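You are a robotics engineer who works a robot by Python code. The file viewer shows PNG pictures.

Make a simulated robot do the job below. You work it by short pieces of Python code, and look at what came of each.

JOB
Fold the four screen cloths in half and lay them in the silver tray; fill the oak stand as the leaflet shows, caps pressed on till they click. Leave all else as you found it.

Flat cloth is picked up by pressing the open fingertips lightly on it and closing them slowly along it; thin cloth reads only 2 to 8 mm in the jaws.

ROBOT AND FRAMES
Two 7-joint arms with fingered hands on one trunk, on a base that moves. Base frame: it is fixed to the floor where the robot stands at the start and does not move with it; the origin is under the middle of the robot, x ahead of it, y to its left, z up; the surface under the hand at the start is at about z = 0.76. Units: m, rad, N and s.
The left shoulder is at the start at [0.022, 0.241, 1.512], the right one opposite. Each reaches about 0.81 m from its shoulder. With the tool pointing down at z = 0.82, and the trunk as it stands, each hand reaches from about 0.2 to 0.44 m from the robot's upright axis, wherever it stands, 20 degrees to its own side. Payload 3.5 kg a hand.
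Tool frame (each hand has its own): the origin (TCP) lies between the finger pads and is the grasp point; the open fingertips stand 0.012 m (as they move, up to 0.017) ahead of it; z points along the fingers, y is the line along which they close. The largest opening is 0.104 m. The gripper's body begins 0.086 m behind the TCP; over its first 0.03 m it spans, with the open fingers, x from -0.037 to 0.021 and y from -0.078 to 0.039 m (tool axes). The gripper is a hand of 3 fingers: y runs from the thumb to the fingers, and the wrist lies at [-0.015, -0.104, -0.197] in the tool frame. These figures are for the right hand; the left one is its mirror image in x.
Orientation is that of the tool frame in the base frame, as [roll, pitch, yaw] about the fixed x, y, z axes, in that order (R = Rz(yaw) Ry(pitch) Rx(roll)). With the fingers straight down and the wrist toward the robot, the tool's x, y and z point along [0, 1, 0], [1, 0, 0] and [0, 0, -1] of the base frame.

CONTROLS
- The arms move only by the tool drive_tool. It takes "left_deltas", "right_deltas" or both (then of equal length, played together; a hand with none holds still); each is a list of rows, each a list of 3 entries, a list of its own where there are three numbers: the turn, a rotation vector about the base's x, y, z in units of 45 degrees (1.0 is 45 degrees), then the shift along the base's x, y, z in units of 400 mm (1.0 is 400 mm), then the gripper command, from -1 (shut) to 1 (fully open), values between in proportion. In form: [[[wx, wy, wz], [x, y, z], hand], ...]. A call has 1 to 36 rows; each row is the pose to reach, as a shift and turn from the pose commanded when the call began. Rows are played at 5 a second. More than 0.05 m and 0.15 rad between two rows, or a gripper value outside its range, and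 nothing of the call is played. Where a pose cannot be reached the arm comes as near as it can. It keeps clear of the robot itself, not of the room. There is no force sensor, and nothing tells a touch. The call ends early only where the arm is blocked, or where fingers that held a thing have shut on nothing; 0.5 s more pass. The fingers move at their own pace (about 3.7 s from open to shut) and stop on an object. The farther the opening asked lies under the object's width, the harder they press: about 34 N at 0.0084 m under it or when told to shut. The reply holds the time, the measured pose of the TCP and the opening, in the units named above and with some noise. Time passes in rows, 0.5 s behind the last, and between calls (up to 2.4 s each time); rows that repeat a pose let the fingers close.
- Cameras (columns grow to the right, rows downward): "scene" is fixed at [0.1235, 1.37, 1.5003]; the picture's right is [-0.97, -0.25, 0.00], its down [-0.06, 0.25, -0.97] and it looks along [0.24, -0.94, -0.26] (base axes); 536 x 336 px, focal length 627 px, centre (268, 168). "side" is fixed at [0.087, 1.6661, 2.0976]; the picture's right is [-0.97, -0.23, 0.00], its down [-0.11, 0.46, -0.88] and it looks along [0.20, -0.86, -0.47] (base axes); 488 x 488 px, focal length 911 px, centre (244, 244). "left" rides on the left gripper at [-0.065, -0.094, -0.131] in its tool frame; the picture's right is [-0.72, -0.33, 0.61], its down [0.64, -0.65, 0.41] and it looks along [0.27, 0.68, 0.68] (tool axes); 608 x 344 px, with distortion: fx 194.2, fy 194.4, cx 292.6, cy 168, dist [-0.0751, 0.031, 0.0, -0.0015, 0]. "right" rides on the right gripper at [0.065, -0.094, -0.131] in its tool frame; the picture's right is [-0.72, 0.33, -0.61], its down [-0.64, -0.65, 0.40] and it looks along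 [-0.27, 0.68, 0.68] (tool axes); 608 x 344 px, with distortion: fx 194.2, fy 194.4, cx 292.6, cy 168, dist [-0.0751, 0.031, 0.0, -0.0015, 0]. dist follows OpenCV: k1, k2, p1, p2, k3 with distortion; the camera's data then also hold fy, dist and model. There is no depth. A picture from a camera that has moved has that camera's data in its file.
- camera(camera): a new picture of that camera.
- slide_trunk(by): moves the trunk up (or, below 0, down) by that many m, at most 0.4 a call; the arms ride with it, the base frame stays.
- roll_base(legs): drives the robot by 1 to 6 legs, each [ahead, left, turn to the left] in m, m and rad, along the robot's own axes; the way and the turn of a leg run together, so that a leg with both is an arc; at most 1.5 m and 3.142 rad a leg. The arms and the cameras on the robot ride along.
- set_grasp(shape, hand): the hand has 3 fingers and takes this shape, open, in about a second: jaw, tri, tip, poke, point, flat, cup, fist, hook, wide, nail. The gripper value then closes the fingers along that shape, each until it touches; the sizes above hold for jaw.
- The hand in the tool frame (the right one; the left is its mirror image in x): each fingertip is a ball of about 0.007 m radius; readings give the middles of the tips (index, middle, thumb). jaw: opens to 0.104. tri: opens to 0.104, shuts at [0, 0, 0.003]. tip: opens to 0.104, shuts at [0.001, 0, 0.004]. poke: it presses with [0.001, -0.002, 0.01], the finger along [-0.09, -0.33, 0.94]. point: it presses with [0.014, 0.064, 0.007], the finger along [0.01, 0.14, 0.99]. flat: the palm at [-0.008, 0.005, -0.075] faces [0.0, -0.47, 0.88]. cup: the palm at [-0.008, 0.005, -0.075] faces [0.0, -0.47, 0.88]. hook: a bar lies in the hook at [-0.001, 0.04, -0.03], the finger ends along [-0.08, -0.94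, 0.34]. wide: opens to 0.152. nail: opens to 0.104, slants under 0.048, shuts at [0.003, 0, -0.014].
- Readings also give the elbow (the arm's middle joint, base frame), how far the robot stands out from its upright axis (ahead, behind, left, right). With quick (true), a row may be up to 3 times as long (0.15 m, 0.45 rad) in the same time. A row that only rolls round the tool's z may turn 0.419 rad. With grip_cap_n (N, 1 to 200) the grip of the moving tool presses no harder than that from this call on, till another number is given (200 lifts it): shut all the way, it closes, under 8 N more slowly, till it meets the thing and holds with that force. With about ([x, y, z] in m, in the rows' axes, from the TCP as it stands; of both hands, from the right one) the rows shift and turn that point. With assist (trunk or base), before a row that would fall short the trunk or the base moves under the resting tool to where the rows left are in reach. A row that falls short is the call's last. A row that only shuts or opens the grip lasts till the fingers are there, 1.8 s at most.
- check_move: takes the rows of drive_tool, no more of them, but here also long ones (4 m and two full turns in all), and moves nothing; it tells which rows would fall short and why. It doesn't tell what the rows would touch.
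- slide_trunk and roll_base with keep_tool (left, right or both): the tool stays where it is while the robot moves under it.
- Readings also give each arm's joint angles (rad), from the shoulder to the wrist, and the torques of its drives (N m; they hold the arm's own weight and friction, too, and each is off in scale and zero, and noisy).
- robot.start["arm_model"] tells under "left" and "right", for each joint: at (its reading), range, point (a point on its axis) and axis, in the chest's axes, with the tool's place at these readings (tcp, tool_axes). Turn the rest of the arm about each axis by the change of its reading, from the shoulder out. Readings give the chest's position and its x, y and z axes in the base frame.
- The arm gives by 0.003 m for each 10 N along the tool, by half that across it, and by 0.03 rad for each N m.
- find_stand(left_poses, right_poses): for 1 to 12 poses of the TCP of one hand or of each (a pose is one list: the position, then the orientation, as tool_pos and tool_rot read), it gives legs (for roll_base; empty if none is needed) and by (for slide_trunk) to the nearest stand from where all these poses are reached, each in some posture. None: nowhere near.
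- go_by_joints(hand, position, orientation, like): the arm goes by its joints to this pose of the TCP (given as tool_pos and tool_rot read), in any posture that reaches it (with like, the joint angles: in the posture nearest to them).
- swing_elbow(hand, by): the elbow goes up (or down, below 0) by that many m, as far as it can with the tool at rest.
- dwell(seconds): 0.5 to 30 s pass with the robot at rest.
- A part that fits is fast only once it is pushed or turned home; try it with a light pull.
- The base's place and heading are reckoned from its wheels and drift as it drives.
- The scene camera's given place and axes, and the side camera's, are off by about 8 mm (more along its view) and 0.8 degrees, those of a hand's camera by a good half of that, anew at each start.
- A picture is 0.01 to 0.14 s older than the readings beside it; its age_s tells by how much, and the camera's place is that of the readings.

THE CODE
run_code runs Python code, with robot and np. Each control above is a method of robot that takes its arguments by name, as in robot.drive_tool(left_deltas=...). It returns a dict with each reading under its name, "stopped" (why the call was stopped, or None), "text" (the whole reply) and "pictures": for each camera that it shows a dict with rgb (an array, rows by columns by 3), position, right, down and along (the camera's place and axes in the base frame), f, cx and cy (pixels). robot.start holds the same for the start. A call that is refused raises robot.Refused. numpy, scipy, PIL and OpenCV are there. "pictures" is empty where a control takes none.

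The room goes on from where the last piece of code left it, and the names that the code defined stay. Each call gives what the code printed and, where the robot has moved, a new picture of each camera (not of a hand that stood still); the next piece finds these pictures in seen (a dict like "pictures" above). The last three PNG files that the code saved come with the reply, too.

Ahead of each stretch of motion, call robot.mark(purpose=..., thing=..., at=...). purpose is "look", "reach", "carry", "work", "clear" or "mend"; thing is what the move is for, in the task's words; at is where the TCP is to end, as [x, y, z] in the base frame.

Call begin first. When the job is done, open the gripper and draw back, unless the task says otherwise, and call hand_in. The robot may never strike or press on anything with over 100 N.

Request:
begin()

```text
The code runs in /workdir/runs/start0.
time_s: 0.0
left_tool_pos: [0.2793, -0.0472, 1.0379]
left_tool_rot: [-3.14, -0.002, 1.571]
left_gripper_width: 0.1035
left_shape: jaw
left_fingertips: [[-0.0063, 0.0586, 0.003], [0.0106, 0.0585, 0.0036], [0.0002, -0.0593, 0.0021]]
left_joint angles: [0.115, 0.035, -1.162, 1.742, -0.476, -1.492, 1.15]
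left_joint torques: [5.2, -3.18, 1.38, 5.51, -0.59, 0.26, -0.03]
left_elbow: [0.066, 0.225, 1.213]
right_tool_pos: [0.3475, -0.4285, 1.0128]
right_tool_rot: [3.142, 0.002, 1.573]
right_gripper_width: 0.1035
right_shape: jaw
right_fingertips: [[0.0054, 0.0586, 0.0022], [-0.0107, 0.0587, 0.0048], [0.0001, -0.0595, 0.0021]]
right_joint angles: [-0.3, 0.531, 0.206, 1.702, 0.654, -0.845, -0.148]
right_joint torques: [3.48, 6.14, 4.12, 5.25, 0.13, 0.61, 0.08]
right_elbow: [-0.029, -0.398, 1.258]
trunk travel left (down, up): [-0.606, 0.148]
robot x, y, heading: [0.0039, 0.0017, -0.001]
stands out: [0.42, 0.24, 0.3, 0.48]
chest position: [0.0018, -0.0, 1.5122]
chest axes: [[1.0, 0.0, -0.005], [0.0, 1.0, 0.0], [0.005, 0.0, 1.0]]
at 0 s; pictures: scene, right, left, side
```

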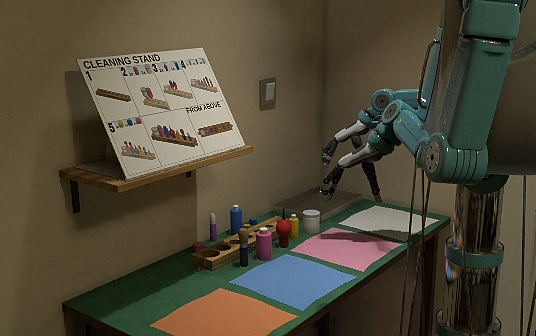

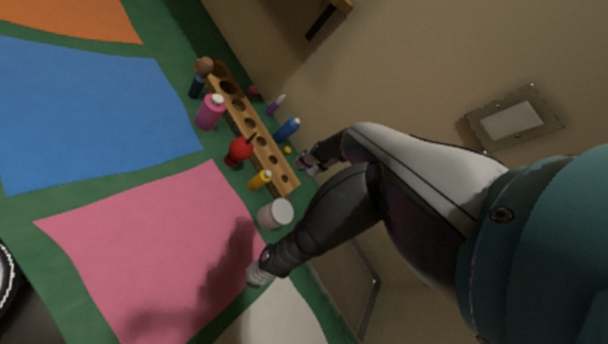

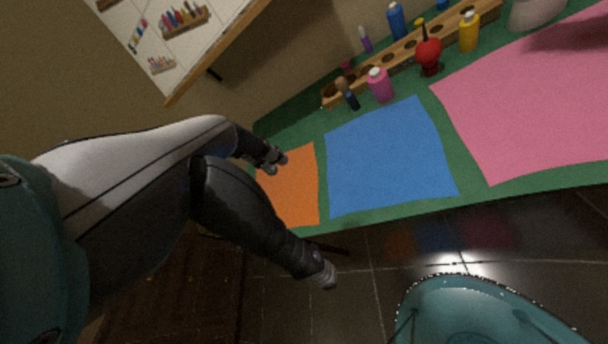

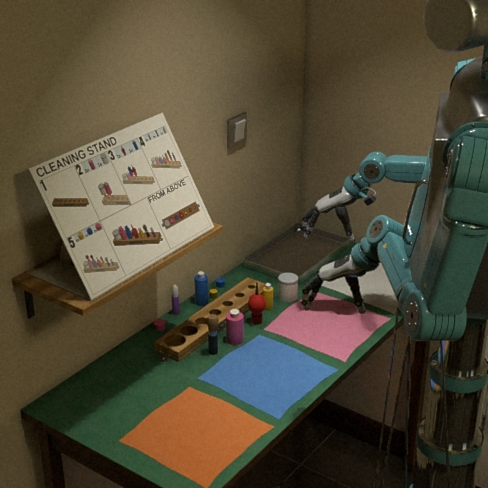

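```python
from PIL import Image
import cv2, os
print(os.getcwd())
print(robot.start.keys())
for k,v in robot.start['pictures'].items():
    print(k, {a:(b if a!='rgb' else b.shape) for a,b in v.items()})
def save(img,name,box=None,s=1):
    im=Image.fromarray(np.asarray(img))
    if box: im=im.crop(box)
    im=im.resize((int(im.width*s),int(im.height*s)),Image.BICUBIC)
    im.save(name)
P=robot.start['pictures']
save(P['scene']['rgb'],'a.png',(70,40,260,190),7)
save(P['side']['rgb'],'b.png',(20,100,230,310),6)
save(P['side']['rgb'],'c.png',(130,220,400,400),5)
print(robot.start['arm_model'])
```

```text
/workdir/runs/start0
dict_keys(['stopped', 'text', 'time_s', 'left_tool_pos', 'left_tool_rot', 'left_gripper_width', 'left_shape', 'left_fingertips', 'left_joint angles', 'left_joint torques', 'left_elbow', 'right_tool_pos', 'right_tool_rot', 'right_gripper_width', 'right_shape', 'right_fingertips', 'right_joint angles', 'right_joint torques', 'right_elbow', 'trunk travel left (down, up)', 'robot x, y, heading', 'stands out', 'chest position', 'chest axes', 'pictures', 'arm_model'])
scene {'position': array([0.1235, 1.37  , 1.5003]), 'right': array([-0.9677, -0.252 ,  0.    ]), 'down': array([-0.0643,  0.2471, -0.9669]), 'along': array([ 0.2436, -0.9357, -0.2553]), 'f': 627.0, 'cx': 268.0, 'cy': 168.0, 'age_s': 0.048, 'rgb': (336, 536, 3)}
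right {'position': array([ 0.2528, -0.363 ,  1.1439]), 'right': array([ 0.328 , -0.7178,  0.6142]), 'down': array([-0.6529, -0.6421, -0.4018]), 'along': array([ 0.6827, -0.2693, -0.6792]), 'f': 194.2, 'cx': 292.6, 'cy': 168.0, 'fy': 194.4, 'dist': array([-0.0751,  0.031 ,  0.    , -0.0015,  0.    ]), 'model': 'radial', 'age_s': 0.016, 'rgb': (344, 608, 3)}
left {'position': array([ 0.1857, -0.1128,  1.1696]), 'right': array([-0.3276, -0.7192, -0.6127]), 'down': array([-0.6533,  0.6409, -0.403 ]), 'along': array([ 0.6826,  0.2683, -0.6797]), 'f': 194.2, 'cx': 292.6, 'cy': 168.0, 'fy': 194.4, 'dist': array([-0.0751,  0.031 ,  0.    , -0.0015,  0.    ]), 'model': 'radial', 'age_s': 0.028, 'rgb': (344, 608, 3)}
side {'position': array([0.087 , 1.6661, 2.0976]), 'right': array([-0.9744, -0.225 ,  0.    ]), 'down': array([-0.1058,  0.4581, -0.8826]), 'along': array([ 0.1986, -0.8599, -0.4702]), 'f': 910.6, 'cx': 244.0, 'cy': 244.0, 'age_s': 0.031, 'rgb': (488, 488, 3)}
{'left': {'at': [0.11449, 0.03473, -1.16326, 1.74254, -0.47595, -1.49208, 1.14982], 'range': [[-1.15192, 2.96706], [-0.40143, 2.56563], [-2.56563, 2.56563], [0.03491, 2.51327], [-2.86234, 2.86234], [-2.00713, 2.00713], [-3.00197, 3.00197]], 'point': [[0.02, 0.1735, 0.0], [0.02, 0.2405, 0.0], [0.0303, 0.2437, -0.0898], [0.0659, 0.2246, -0.299], [0.1042, 0.14, -0.3108], [0.1746, -0.0322, -0.2761], [0.2079, -0.0322, -0.3199]], 'axis': [[0.0, -1.0, 0.0], [0.9934, 0.0, 0.1143], [-0.1142, -0.0347, 0.9928], [-0.9105, -0.3962, -0.1186], [-0.3721, 0.91, -0.1831], [-0.7266, -0.4083, -0.5526], [-0.605, -0.0009, 0.7962]], 'slides': [False, False, False, False, False, False, False], 'tcp': [0.2799, -0.0471, -0.473], 'tool_axes': [[-0.0002, 1.0, 0.0009], [1.0, 0.0002, 0.004], [0.004, 0.0009, -1.0]]}, 'right': {'at': [-0.3002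, 0.53006, 0.20612, 1.70152, 0.65363, -0.84387, -0.14853], 'range': [[-1.15192, 2.96706], [-0.40143, 2.56563], [-2.56563, 2.56563], [0.03491, 2.51327], [-2.86234, 2.86234], [-2.00713, 2.00713], [-3.00197, 3.00197]], 'point': [[0.02, -0.1735, 0.0], [0.02, -0.2405, 0.0], [-0.0031, -0.2863, -0.0746], [-0.0292, -0.3981, -0.254], [0.0554, -0.4229, -0.2855], [0.2429, -0.4435, -0.301], [0.2762, -0.4435, -0.3447]], 'axis': [[0.0, -1.0, 0.0], [-0.9553, 0.0, 0.2957], [-0.2552, -0.5056, -0.8242], [-0.0491, -0.8445, 0.5333], [0.9907, -0.1091, -0.0816], [-0.1163, -0.9893, -0.0886], [0.6052, 0.0002, -0.7961]], 'slides': [False, False, False, False, False, False, False], 'tcp': [0.3482, -0.4285, -0.4978], 'tool_axes': [[-0.0015, 1.0, -0.0009], [1.0, 0.0015, 0.0043], [0.0043, -0.0009, -1.0]]}}
at 0 s; pictures: a.png, b.png, c.png
```

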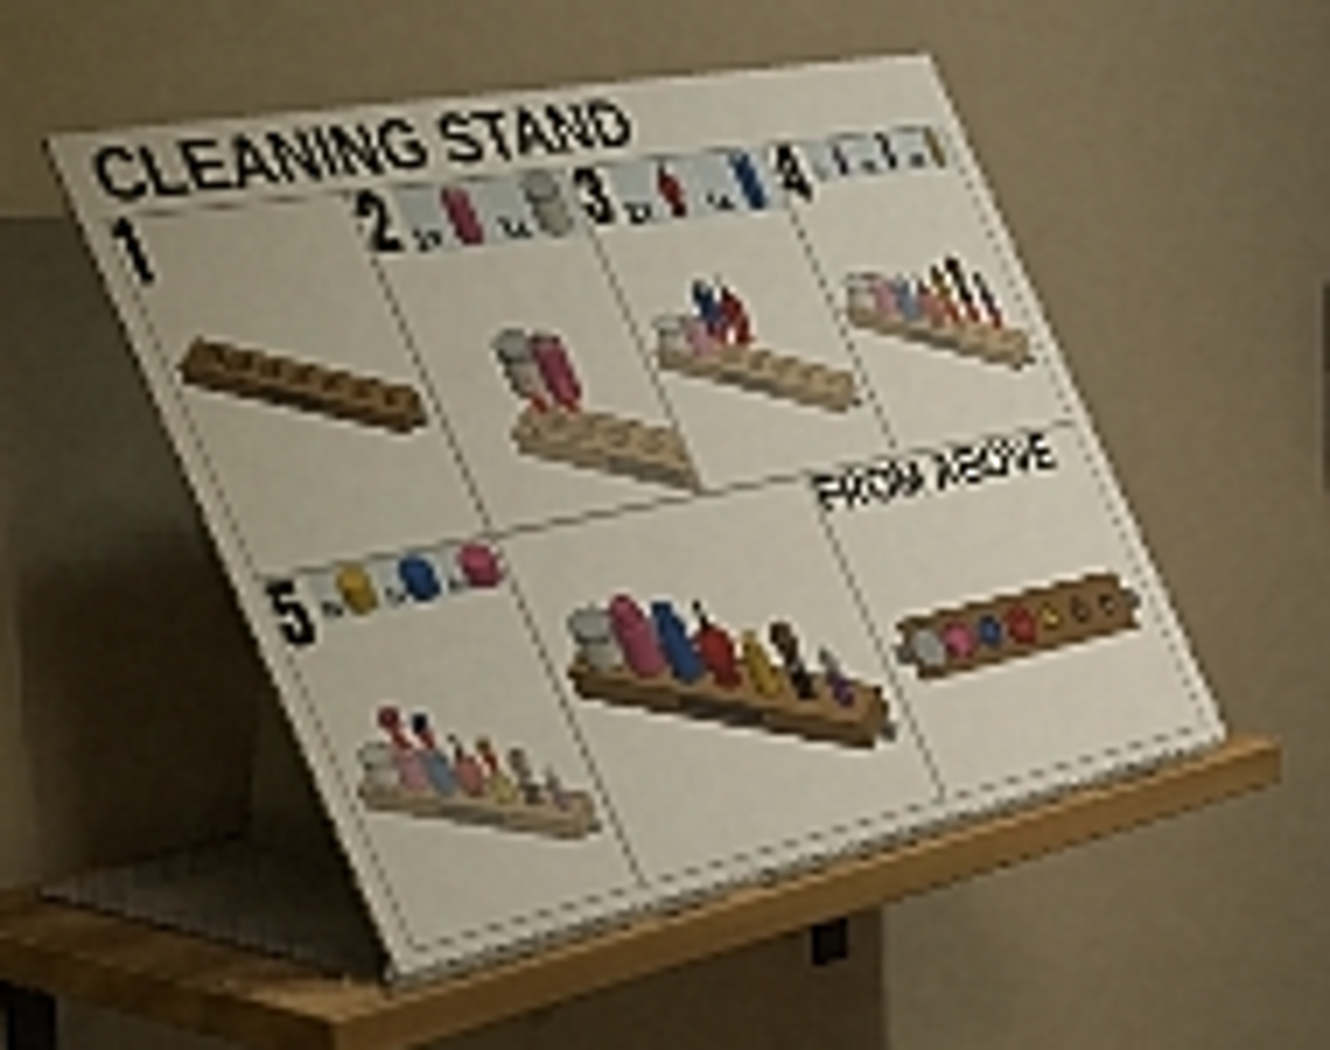

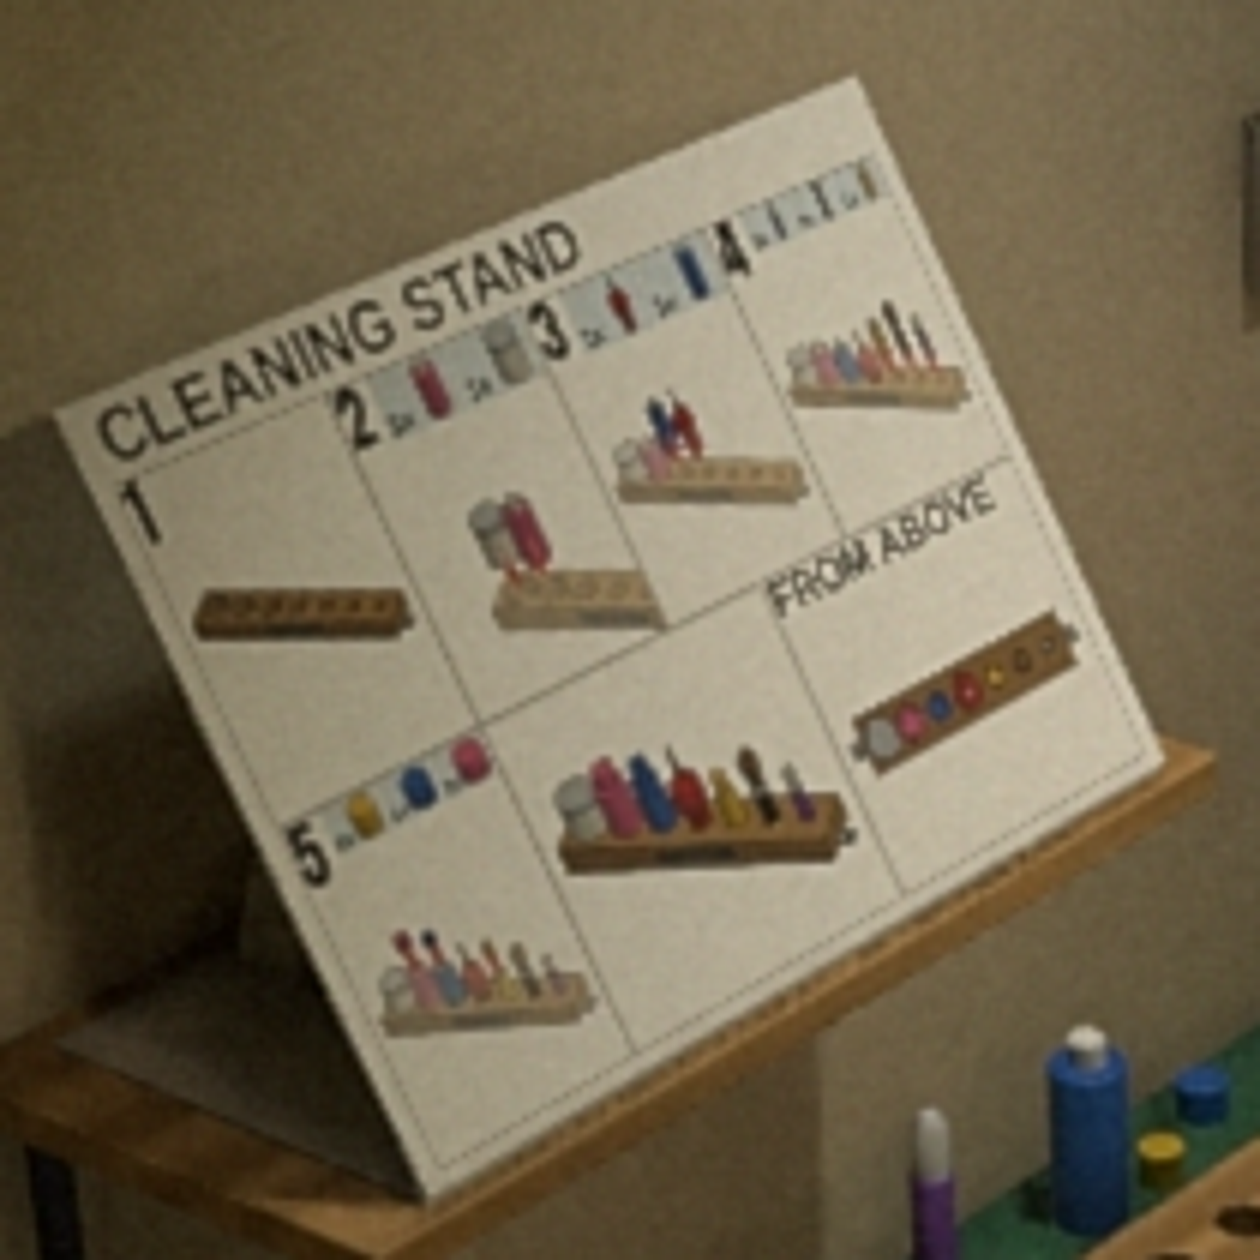

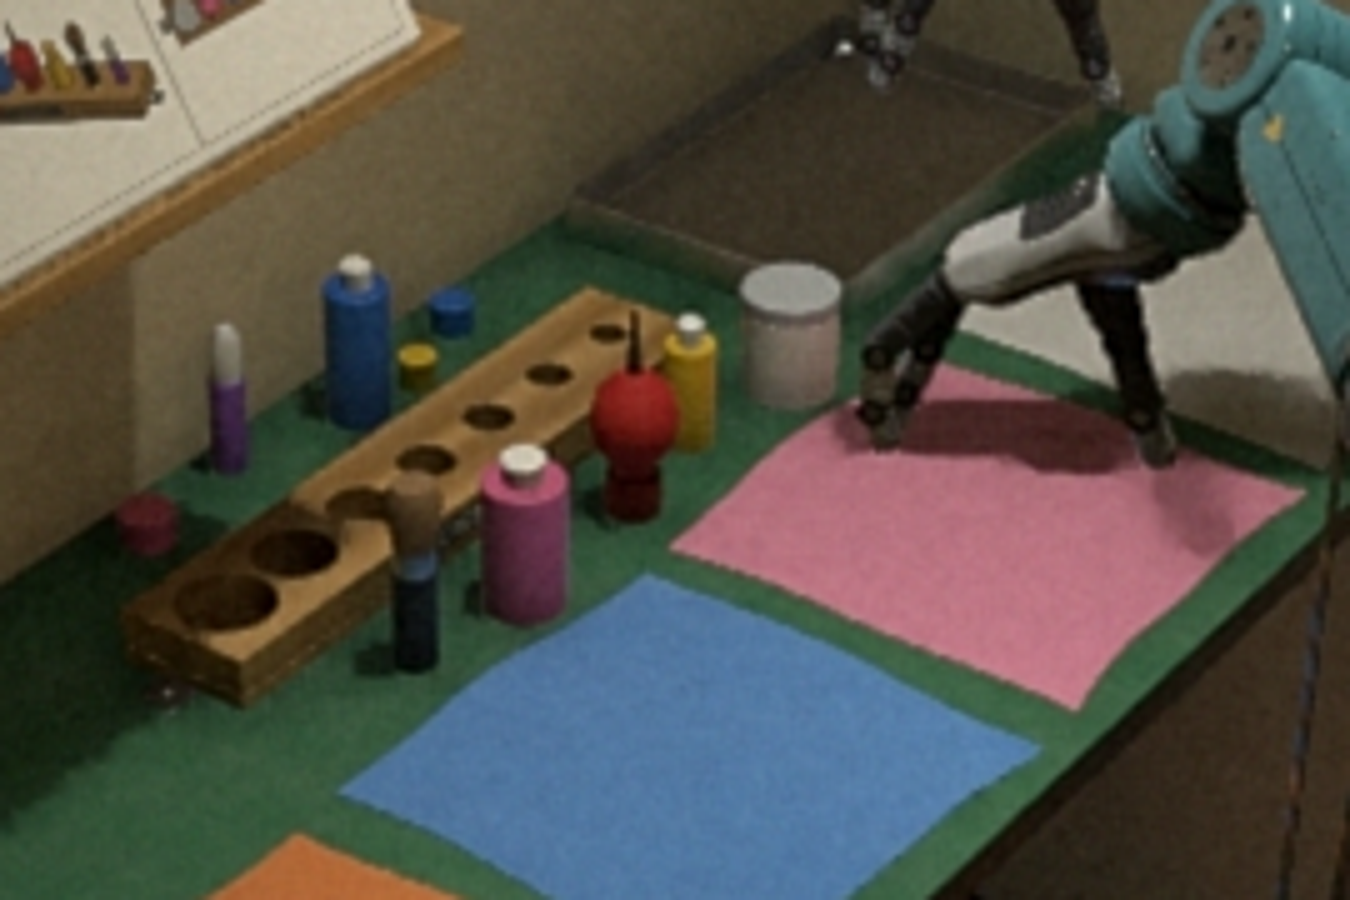

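```python
from scipy.spatial.transform import Rotation as Rot
from scipy.optimize import least_squares
from PIL import ImageDraw
def grab(cam,n=8):
    acc=None
    for i in range(n):
        p=robot.camera(camera=cam)['pictures'][cam]
        a=p['rgb'].astype(np.float32)
        acc=a if acc is None else acc+a
    q=dict(p); q['rgb']=np.clip(acc/n,0,255).astype(np.uint8); q['f32']=acc/n
    return q
def Rcam(c): 
    M=np.array([c['right'],c['down'],c['along']],float)
    U,S,V=np.linalg.svd(M); return U@V
def proj(c,X):
    X=np.atleast_2d(np.array(X,float)); q=(X-np.array(c['position']))@Rcam(c).T
    x=q[:,0]/q[:,2]; y=q[:,1]/q[:,2]
    if 'dist' in c:
        k1,k2,p1,p2,k3=c['dist']; r2=x*x+y*y; g=1+k1*r2+k2*r2**2+k3*r2**3
        x,y=x*g+2*p1*x*y+p2*(r2+2*x*x), y*g+p1*(r2+2*y*y)+2*p2*x*y
    return np.stack([c['f']*x+c['cx'],c.get('fy',c['f'])*y+c['cy']],1)
def ray(c,uv):
    u,v=uv
    xd=(u-c['cx'])/c['f']; yd=(v-c['cy'])/c.get('fy',c['f']); x,y=xd,yd
    if 'dist' in c:
        k1,k2,p1,p2,k3=c['dist']
        for i in range(50):
            r2=x*x+y*y; g=1+k1*r2+k2*r2**2+k3*r2**3
            x,y=(xd-(2*p1*x*y+p2*(r2+2*x*x)))/g,(yd-(p1*(r2+2*y*y)+2*p2*x*y))/g
    d=Rcam(c).T@np.array([x,y,1.]); return d/np.linalg.norm(d)
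def onz(c,uv,z):
    d=ray(c,uv); p=np.array(c['position']); return p+d*(z-p[2])/d[2]
def tri(obs):
    A=np.zeros((3,3)); b=np.zeros(3)
    for c,uv in obs:
        d=ray(c,uv); M=np.eye(3)-np.outer(d,d); A+=M; b+=M@np.array(c['position'])
    X=np.linalg.solve(A,b)
    return X,[np.round(proj(c,X)[0]-np.array(uv),1) for c,uv in obs]
def zoom(c,name,box=None,s=4,gain=1.0,gamma=1.0,grid=10,pts=None):
    img=c['f32'] if 'f32' in c else c['rgb'].astype(np.float32)
    img=np.clip(255*(np.clip(img*gain/255,0,1)**gamma),0,255).astype(np.uint8)
    H,W=img.shape[:2]
    if box is None: box=(0,0,W,H)
    im=Image.fromarray(img).crop(box); im=im.resize((int(im.width*s),int(im.height*s)),Image.BICUBIC)
    d=ImageDraw.Draw(im)
    f=lambda u,v:((u+0.5-box[0])*s,(v+0.5-box[1])*s)
    if grid:
        for u in range((box[0]//grid+1)*grid,box[2],grid):
            x=f(u,0)[0]; d.line([x,0,x,8],fill=(255,255,0)); d.text((x+2,8),str(u),fill=(255,255,0))
        for v in range((box[1]//grid+1)*grid,box[3],grid):
            y=f(0,v)[1]; d.line([0,y,8,y],fill=(255,255,0)); d.text((10,y-5),str(v),fill=(255,255,0))
    if pts is not None:
        for u,v in pts:
            x,y=f(u,v); d.ellipse([x-1.5,y-1.5,x+1.5,y+1.5],fill=(0,255,255))
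    im.save(name)
C0={k:grab(k,16) for k in ['scene','side','left','right']}
zoom(C0['scene'],'a.png',(170,180,370,290),7,gamma=0.7)
zoom(C0['left'],'b.png',(300,0,608,150),5,gamma=0.7)
zoom(C0['right'],'c.png',(170,40,400,344),4.5,gamma=0.7)
```

```text
at 0 s; pictures: a.png, b.png, c.png
```

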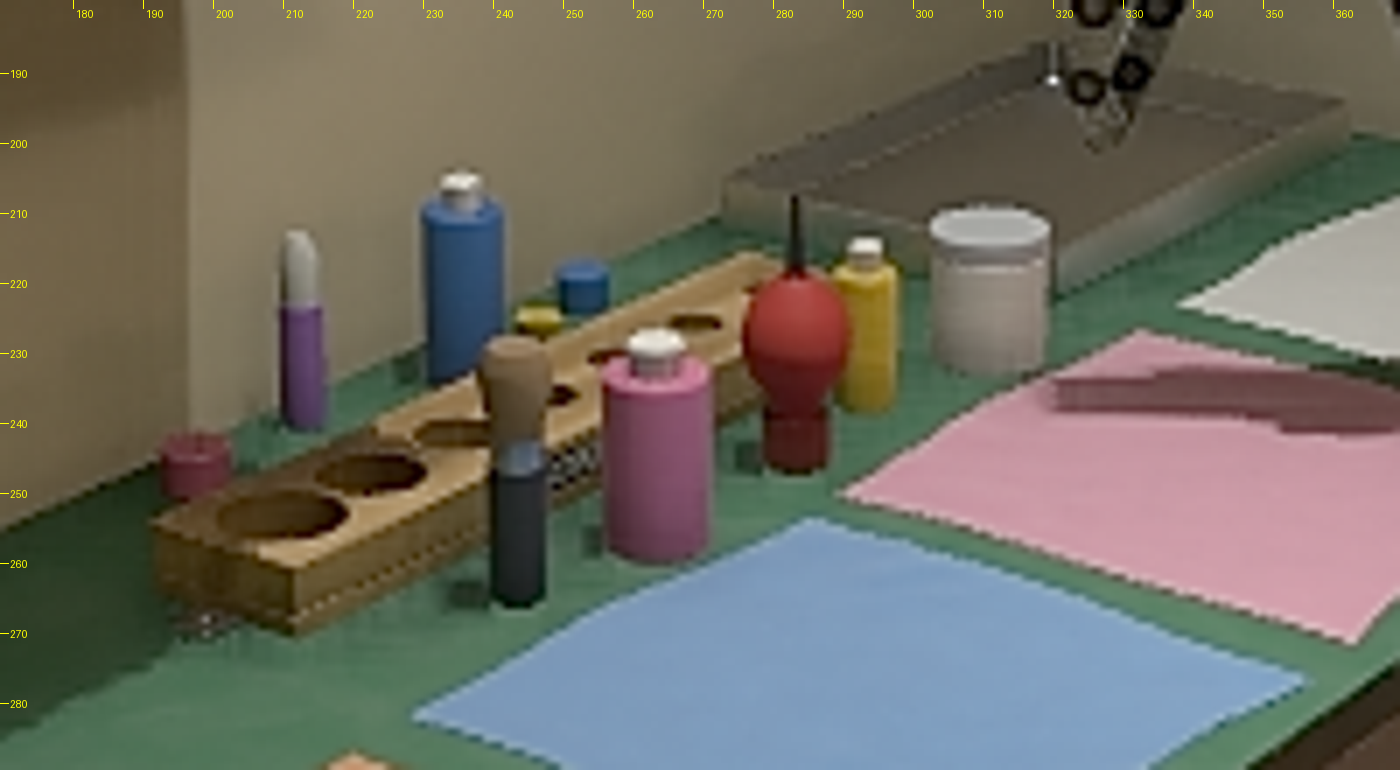

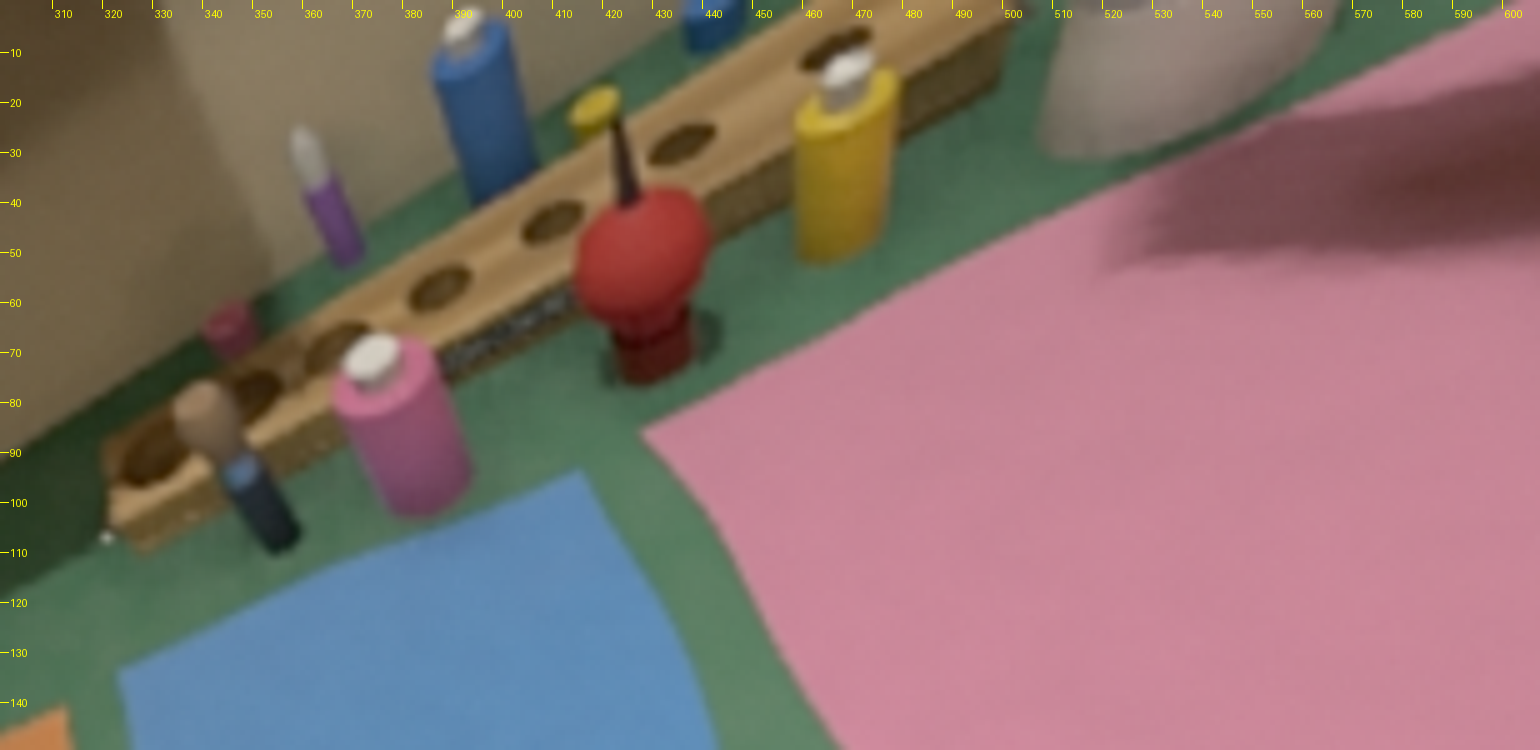

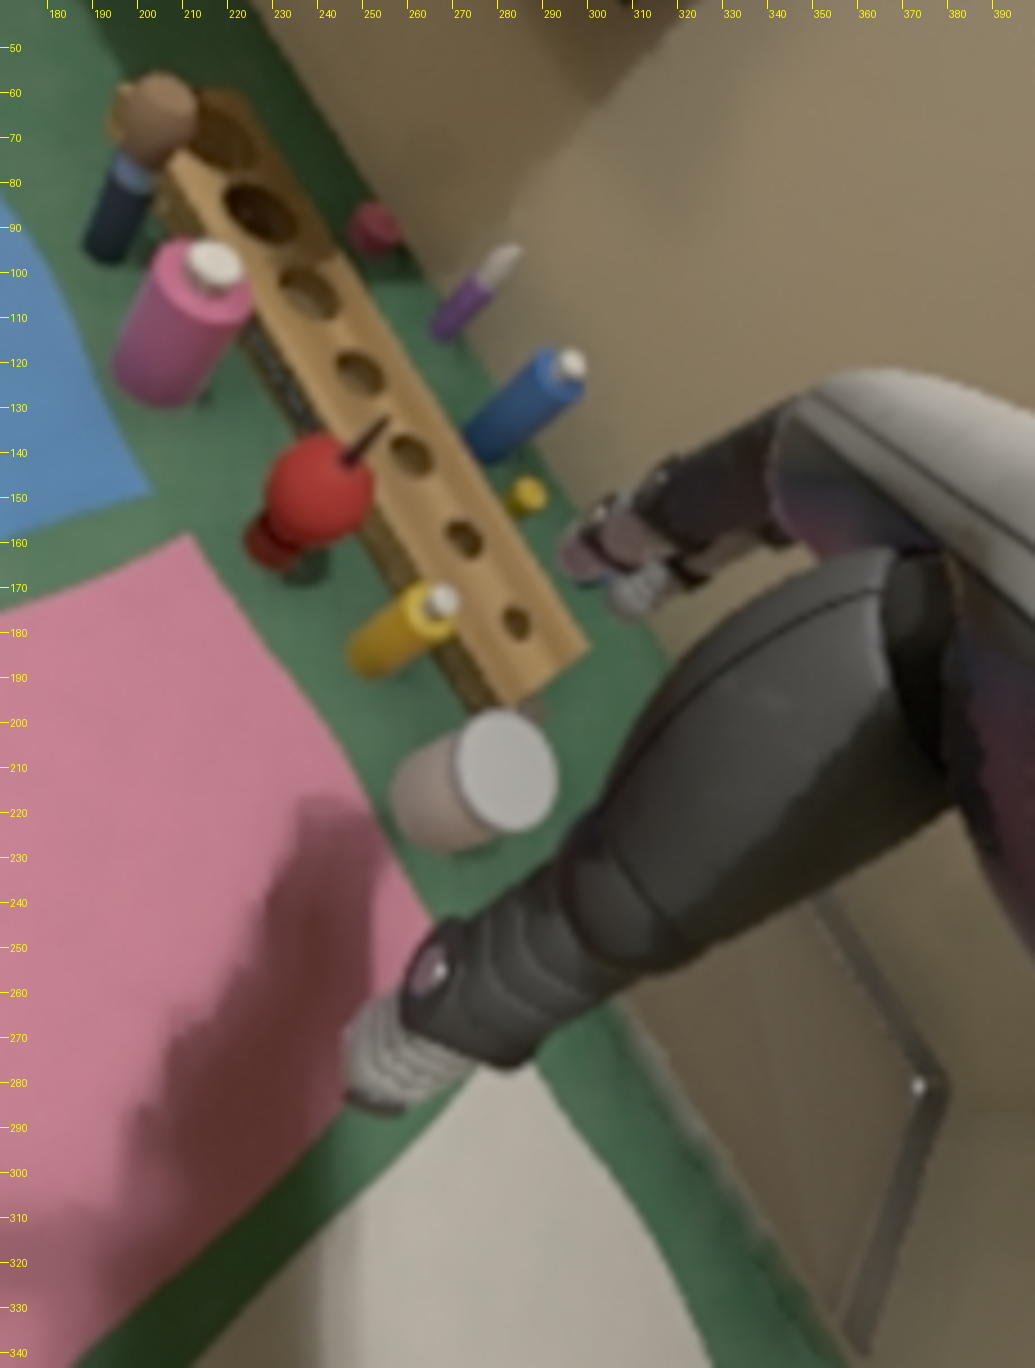

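```python
zoom(C0['side'],'a.png',(140,240,330,380),7,gamma=0.7)
zoom(C0['side'],'b.png',(10,210,420,488),3.5,gamma=0.7,grid=20)
# rectified leaflet
def rect(c,quad,W=1400,H=990):
    M=cv2.getPerspectiveTransform(np.float32(quad),np.float32([[0,0],[W,0],[W,H],[0,H]]))
    return cv2.warpPerspective(c['f32'],M,(W,H),flags=cv2.INTER_LANCZOS4)
a=rect(C0['side'],[[28.5,168],[162.3,112],[213.5,226.5],[90.6,299.5]])
Image.fromarray(np.clip(a*1.35,0,255).astype(np.uint8)).save('c.png')
```

```text
at 0 s; pictures: a.png, b.png, c.png
```

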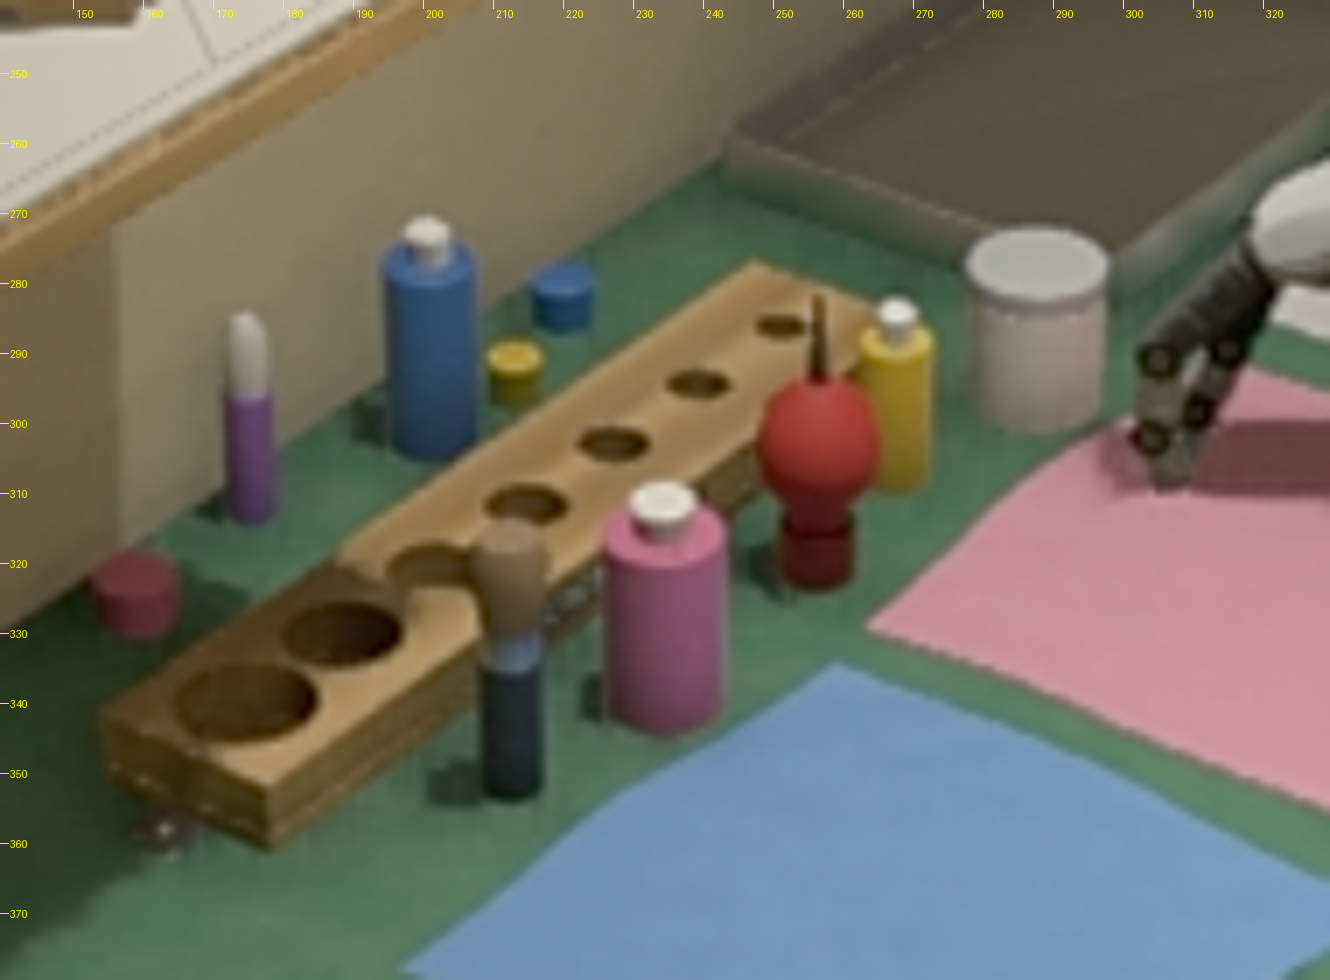

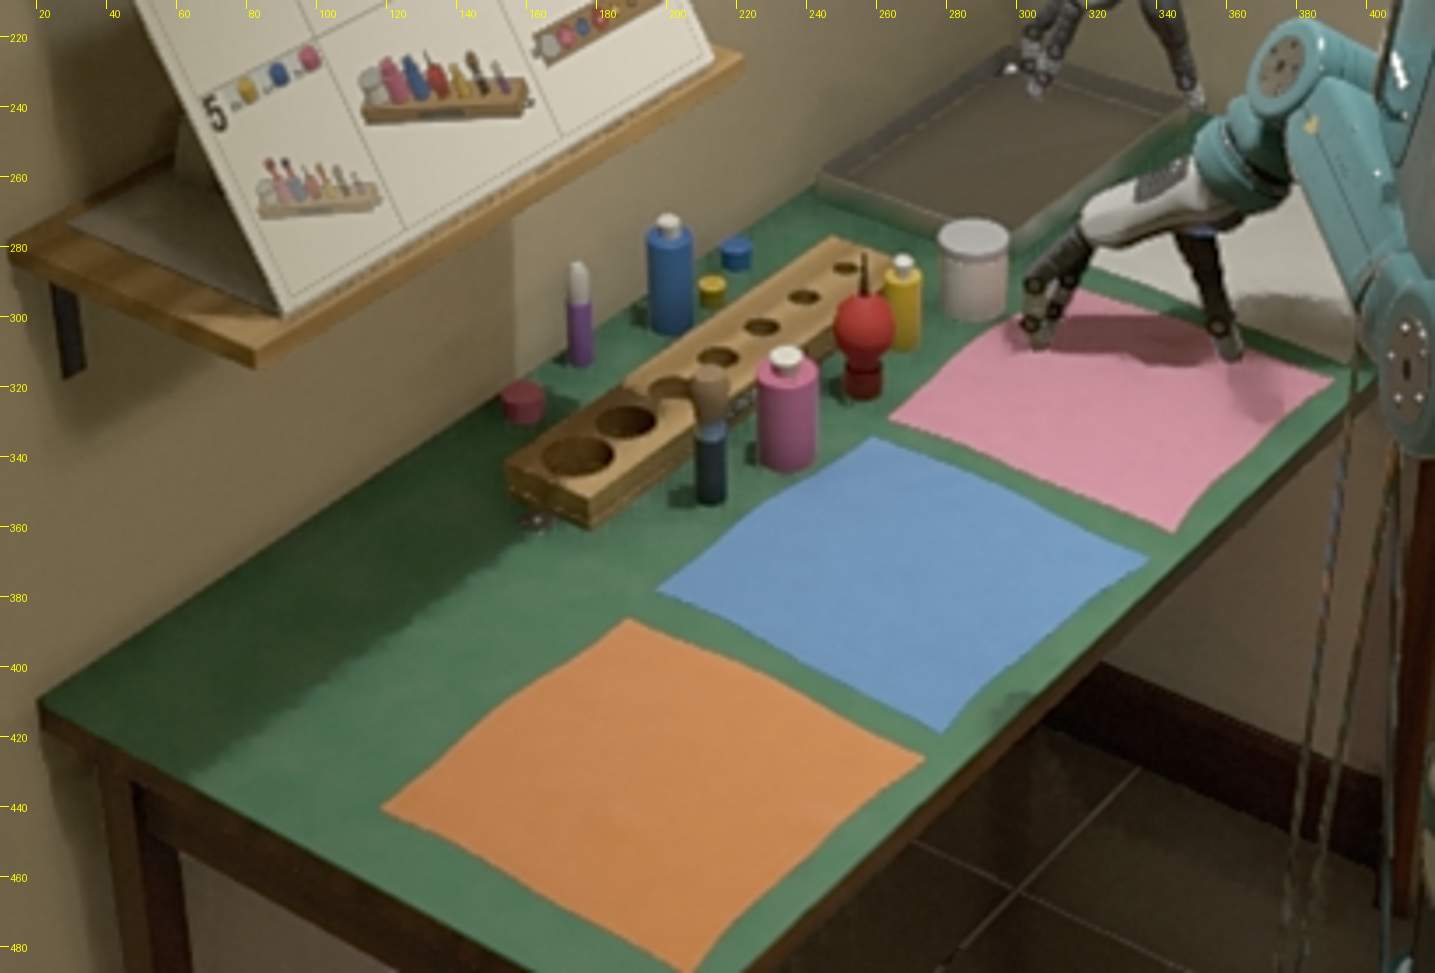

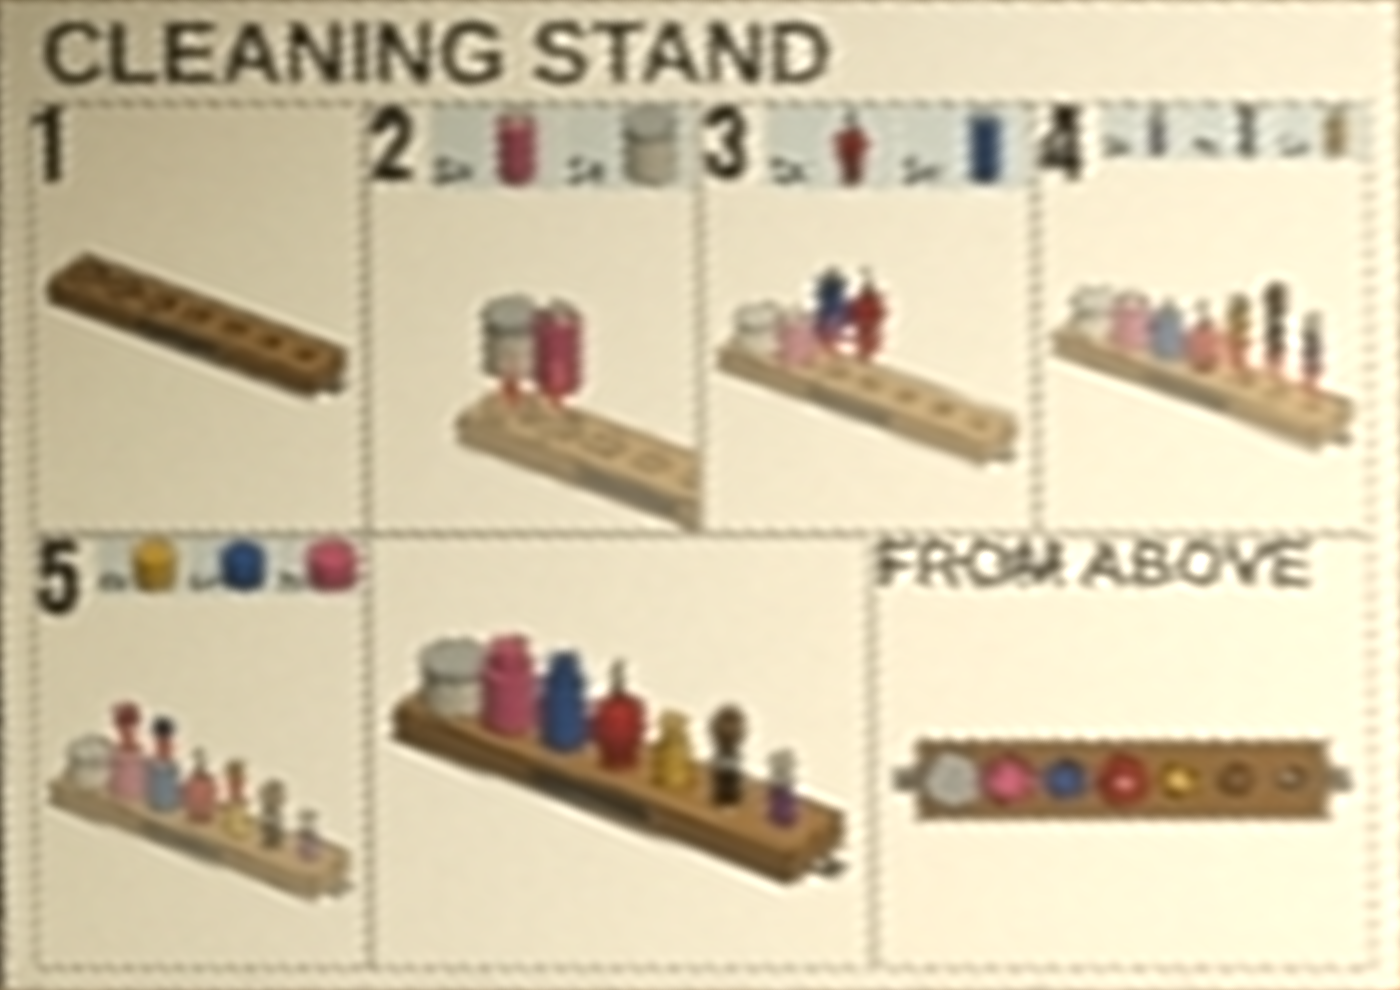

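```python
def Z(box,s): return lambda x,y:(box[0]+x/s-0.5,box[1]+y/s-0.5)
zs=Z((140,240),7); zs2=Z((10,210),3.5); zc=Z((170,180),7); zl=Z((300,0),5); zr=Z((170,40),4.5)
OBS={'side':dict(h1=zs(247,702),h2=zs(342,633),h4=zs(527,504),h5=zs(614,443),h6=zs(698,384),h7=zs(780,326),
  sLF=zs(270,787),sLB=zs(100,712),sRB=zs(757,260),pinkT=zs(663,500),yelT=zs(897,310),bluT=zs(428,229),jarT=zs(1037,262),blowT=zs(819,296),penT=zs(246,313),
  pFL=zs(866,628),bFR=zs(836,661),bFL=zs(400,969),capP=zs(137,570),capY=zs(514,355),capB=zs(562,279),
  bNR=zs2(1151,560),bNL=zs2(942,733),pNL=zs2(1173,532),pNR=zs2(1335,380),oFR=zs2(628,617),oFL=zs2(379,808),oNR=zs2(926,759),brT=zs(510,521)),
 'scene':dict(h1=zc(282,514),h2=zc(371,472),h3=zc(458,433),h6=zc(695,322),sLF=zc(295,567),sLB=zc(152,520),sRB=zc(752,252),
  pinkT=zc(657,342),yelT=zc(866,246),bluT=zc(461,181),jarT=zc(990,228),blowT=zc(795,196),penT=zc(298,230),brT=zc(517,337),
  pFL=zc(838,493),bFR=zc(812,517),bFL=zc(410,716),bNR=zc(1312,681),pNL=zc(1357,643),pFR=zc(1140,329),wFL=zc(1176,304),oFR=zc(352,753),
  capP=zc(196,444),capY=zc(539,314),capB=zc(583,268)),
 'left':dict(h4=zl(440,289),h5=zl(553,222),h6=zl(682,145),h7=zl(836,50),pinkT=zl(371,356),yelT=zl(848,67),bluT=zl(462,22),blowT=zl(615,118),penT=zl(300,127),
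  pFL=zl(640,432),bFR=zl(581,468),bFL=zl(117,673),oFR=zl(66,706),capY=zl(595,105),capP=zl(226,322)),
 'right':dict(h2=zr(261,214),h3=zr(309,293),h4=zr(360,373),h5=zr(411,455),h6=zr(463,539),h7=zr(516,623),sRB=zr(592,648),
  pinkT=zr(215,262),yelT=zr(443,600),bluT=zr(571,363),jarT=zr(507,770),blowT=zr(388,418),penT=zr(520,247),pFL=zr(189,533),bFR=zr(154,494),capY=zr(528,493),capP=zr(378,222))}
zoom(C0['left'],'a.png',(230,90,608,300),4,gamma=0.7)
zoom(C0['right'],'b.png',(0,0,330,344),3.5,gamma=0.7)
zoom(C0['scene'],'c.png',(50,180,470,336),3.6,gamma=0.7,grid=20)
names=sorted({k for c in OBS.values() for k in c})
for n in names:
    o=[(C0[c],OBS[c][n]) for c in OBS if n in OBS[c]]
    if len(o)>1:
        X,r=tri(o); print(n,X.round(4),r)
```

```text
bFL [ 0.6108 -0.0853  0.7691] [array([-0. , -5.7]), array([0.5, 5.1]), array([-1. ,  0.4])]
bFR [ 0.502  -0.3105  0.7686] [array([ 0.4, -5.4]), array([1.9, 5.4]), array([-0.9,  1. ]), array([ 1.9, -2.6])]
bNR [ 0.267  -0.0701  0.8444] [array([-1.8, -0.1]), array([1.7, 0.1])]
blowT [ 0.5227 -0.3679  0.8909] [array([ 0.1, -4.8]), array([2.1, 5.3]), array([-1.6,  1.7]), array([ 2.6, -3. ])]
bluT [ 0.6921 -0.4282  0.8632] [array([ 0.3, -4.2]), array([1.9, 5.4]), array([-1.4,  2.3]), array([ 3.2, -2.5])]
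brT [ 0.5722 -0.1     0.9346] [array([-0.1,  0. ]), array([ 0.1, -0. ])]
capB [ 0.6283 -0.3854  0.8598] [array([-0.2,  0. ]), array([ 0.2, -0. ])]
capP [ 0.768  -0.2823  0.7845] [array([ 0.5, -4.1]), array([1.6, 5.7]), array([-0.6,  0.9]), array([ 2.5, -2.2])]
capY [ 0.6672 -0.4672  0.7873] [array([ 0.8, -4.4]), array([2. , 5.5]), array([-1.9,  2. ]), array([ 2.8, -2.3])]
h1 [ 0.6584 -0.074   0.8652] [array([ 0.5, -0.1]), array([-0.5,  0.1])]
h2 [ 0.6747 -0.2397  0.7976] [array([ 0.3, -4.3]), array([1.5, 5.9]), array([ 1.7, -2.9])]
h3 [ 0.6501 -0.2935  0.8048] [array([2.6, 3.3]), array([ 3.6, -3.4])]
h4 [ 0.6321 -0.3442  0.7888] [array([-0., -2.]), array([-0.3,  3.5]), array([ 1.3, -0. ])]
h5 [ 0.6101 -0.3955  0.7889] [array([ 0. , -2.1]), array([-0.7,  4. ]), array([ 1.3, -0. ])]
h6 [ 0.5861 -0.4436  0.7997] [array([ 0.6, -4.8]), array([2.2, 5.4]), array([-2.2,  1.7]), array([ 2.4, -2.4])]
h7 [ 0.5663 -0.4985  0.7886] [array([ 0.2, -2.1]), array([-2.1,  5.4]), array([ 1.3, -0. ])]
jarT [ 0.4626 -0.5044  0.8367] [array([ 0.4, -4.6]), array([2.1, 4.9]), array([ 1.3, -4.2])]
oFR [ 0.6209 -0.0496  0.7689] [array([-0.3, -5.5]), array([0.9, 5.3]), array([-1.1,  0.1])]
pFL [ 0.4957 -0.335   0.7698] [array([ 0.3, -5.7]), array([2. , 5.5]), array([-1.7,  1.1]), array([ 1.8, -2.2])]
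pNL [ 0.2558 -0.1035  0.8457] [array([-1.4, -0.1]), array([1.3, 0.1])]
penT [ 0.7475 -0.3619  0.8571] [array([ 0. , -4.7]), array([1.7, 5.5]), array([-1.2,  1.5]), array([ 2.2, -1.7])]
pinkT [ 0.5586 -0.2681  0.8564] [array([ 0.3, -4.9]), array([1.7, 5.7]), array([-0.8,  1.1]), array([ 2.5, -2.9])]
sLB [ 0.7061 -0.0607  0.8629] [array([ 0.9, -0.2]), array([-0.8,  0.2])]
sLF [ 0.6356 -0.0248  0.8667] [array([ 0.4, -0.1]), array([-0.4,  0.1])]
sRB [ 0.5843 -0.538   0.8026] [array([ 0.3, -4.5]), array([1.6, 4.9]), array([ 1. , -2.8])]
yelT [ 0.5059 -0.4399  0.8459] [array([ 0.5, -4.7]), array([2.4, 5. ]), array([-3.1,  2.5]), array([ 2.7, -2.9])]
at 0 s; pictures: a.png, b.png, c.png
```

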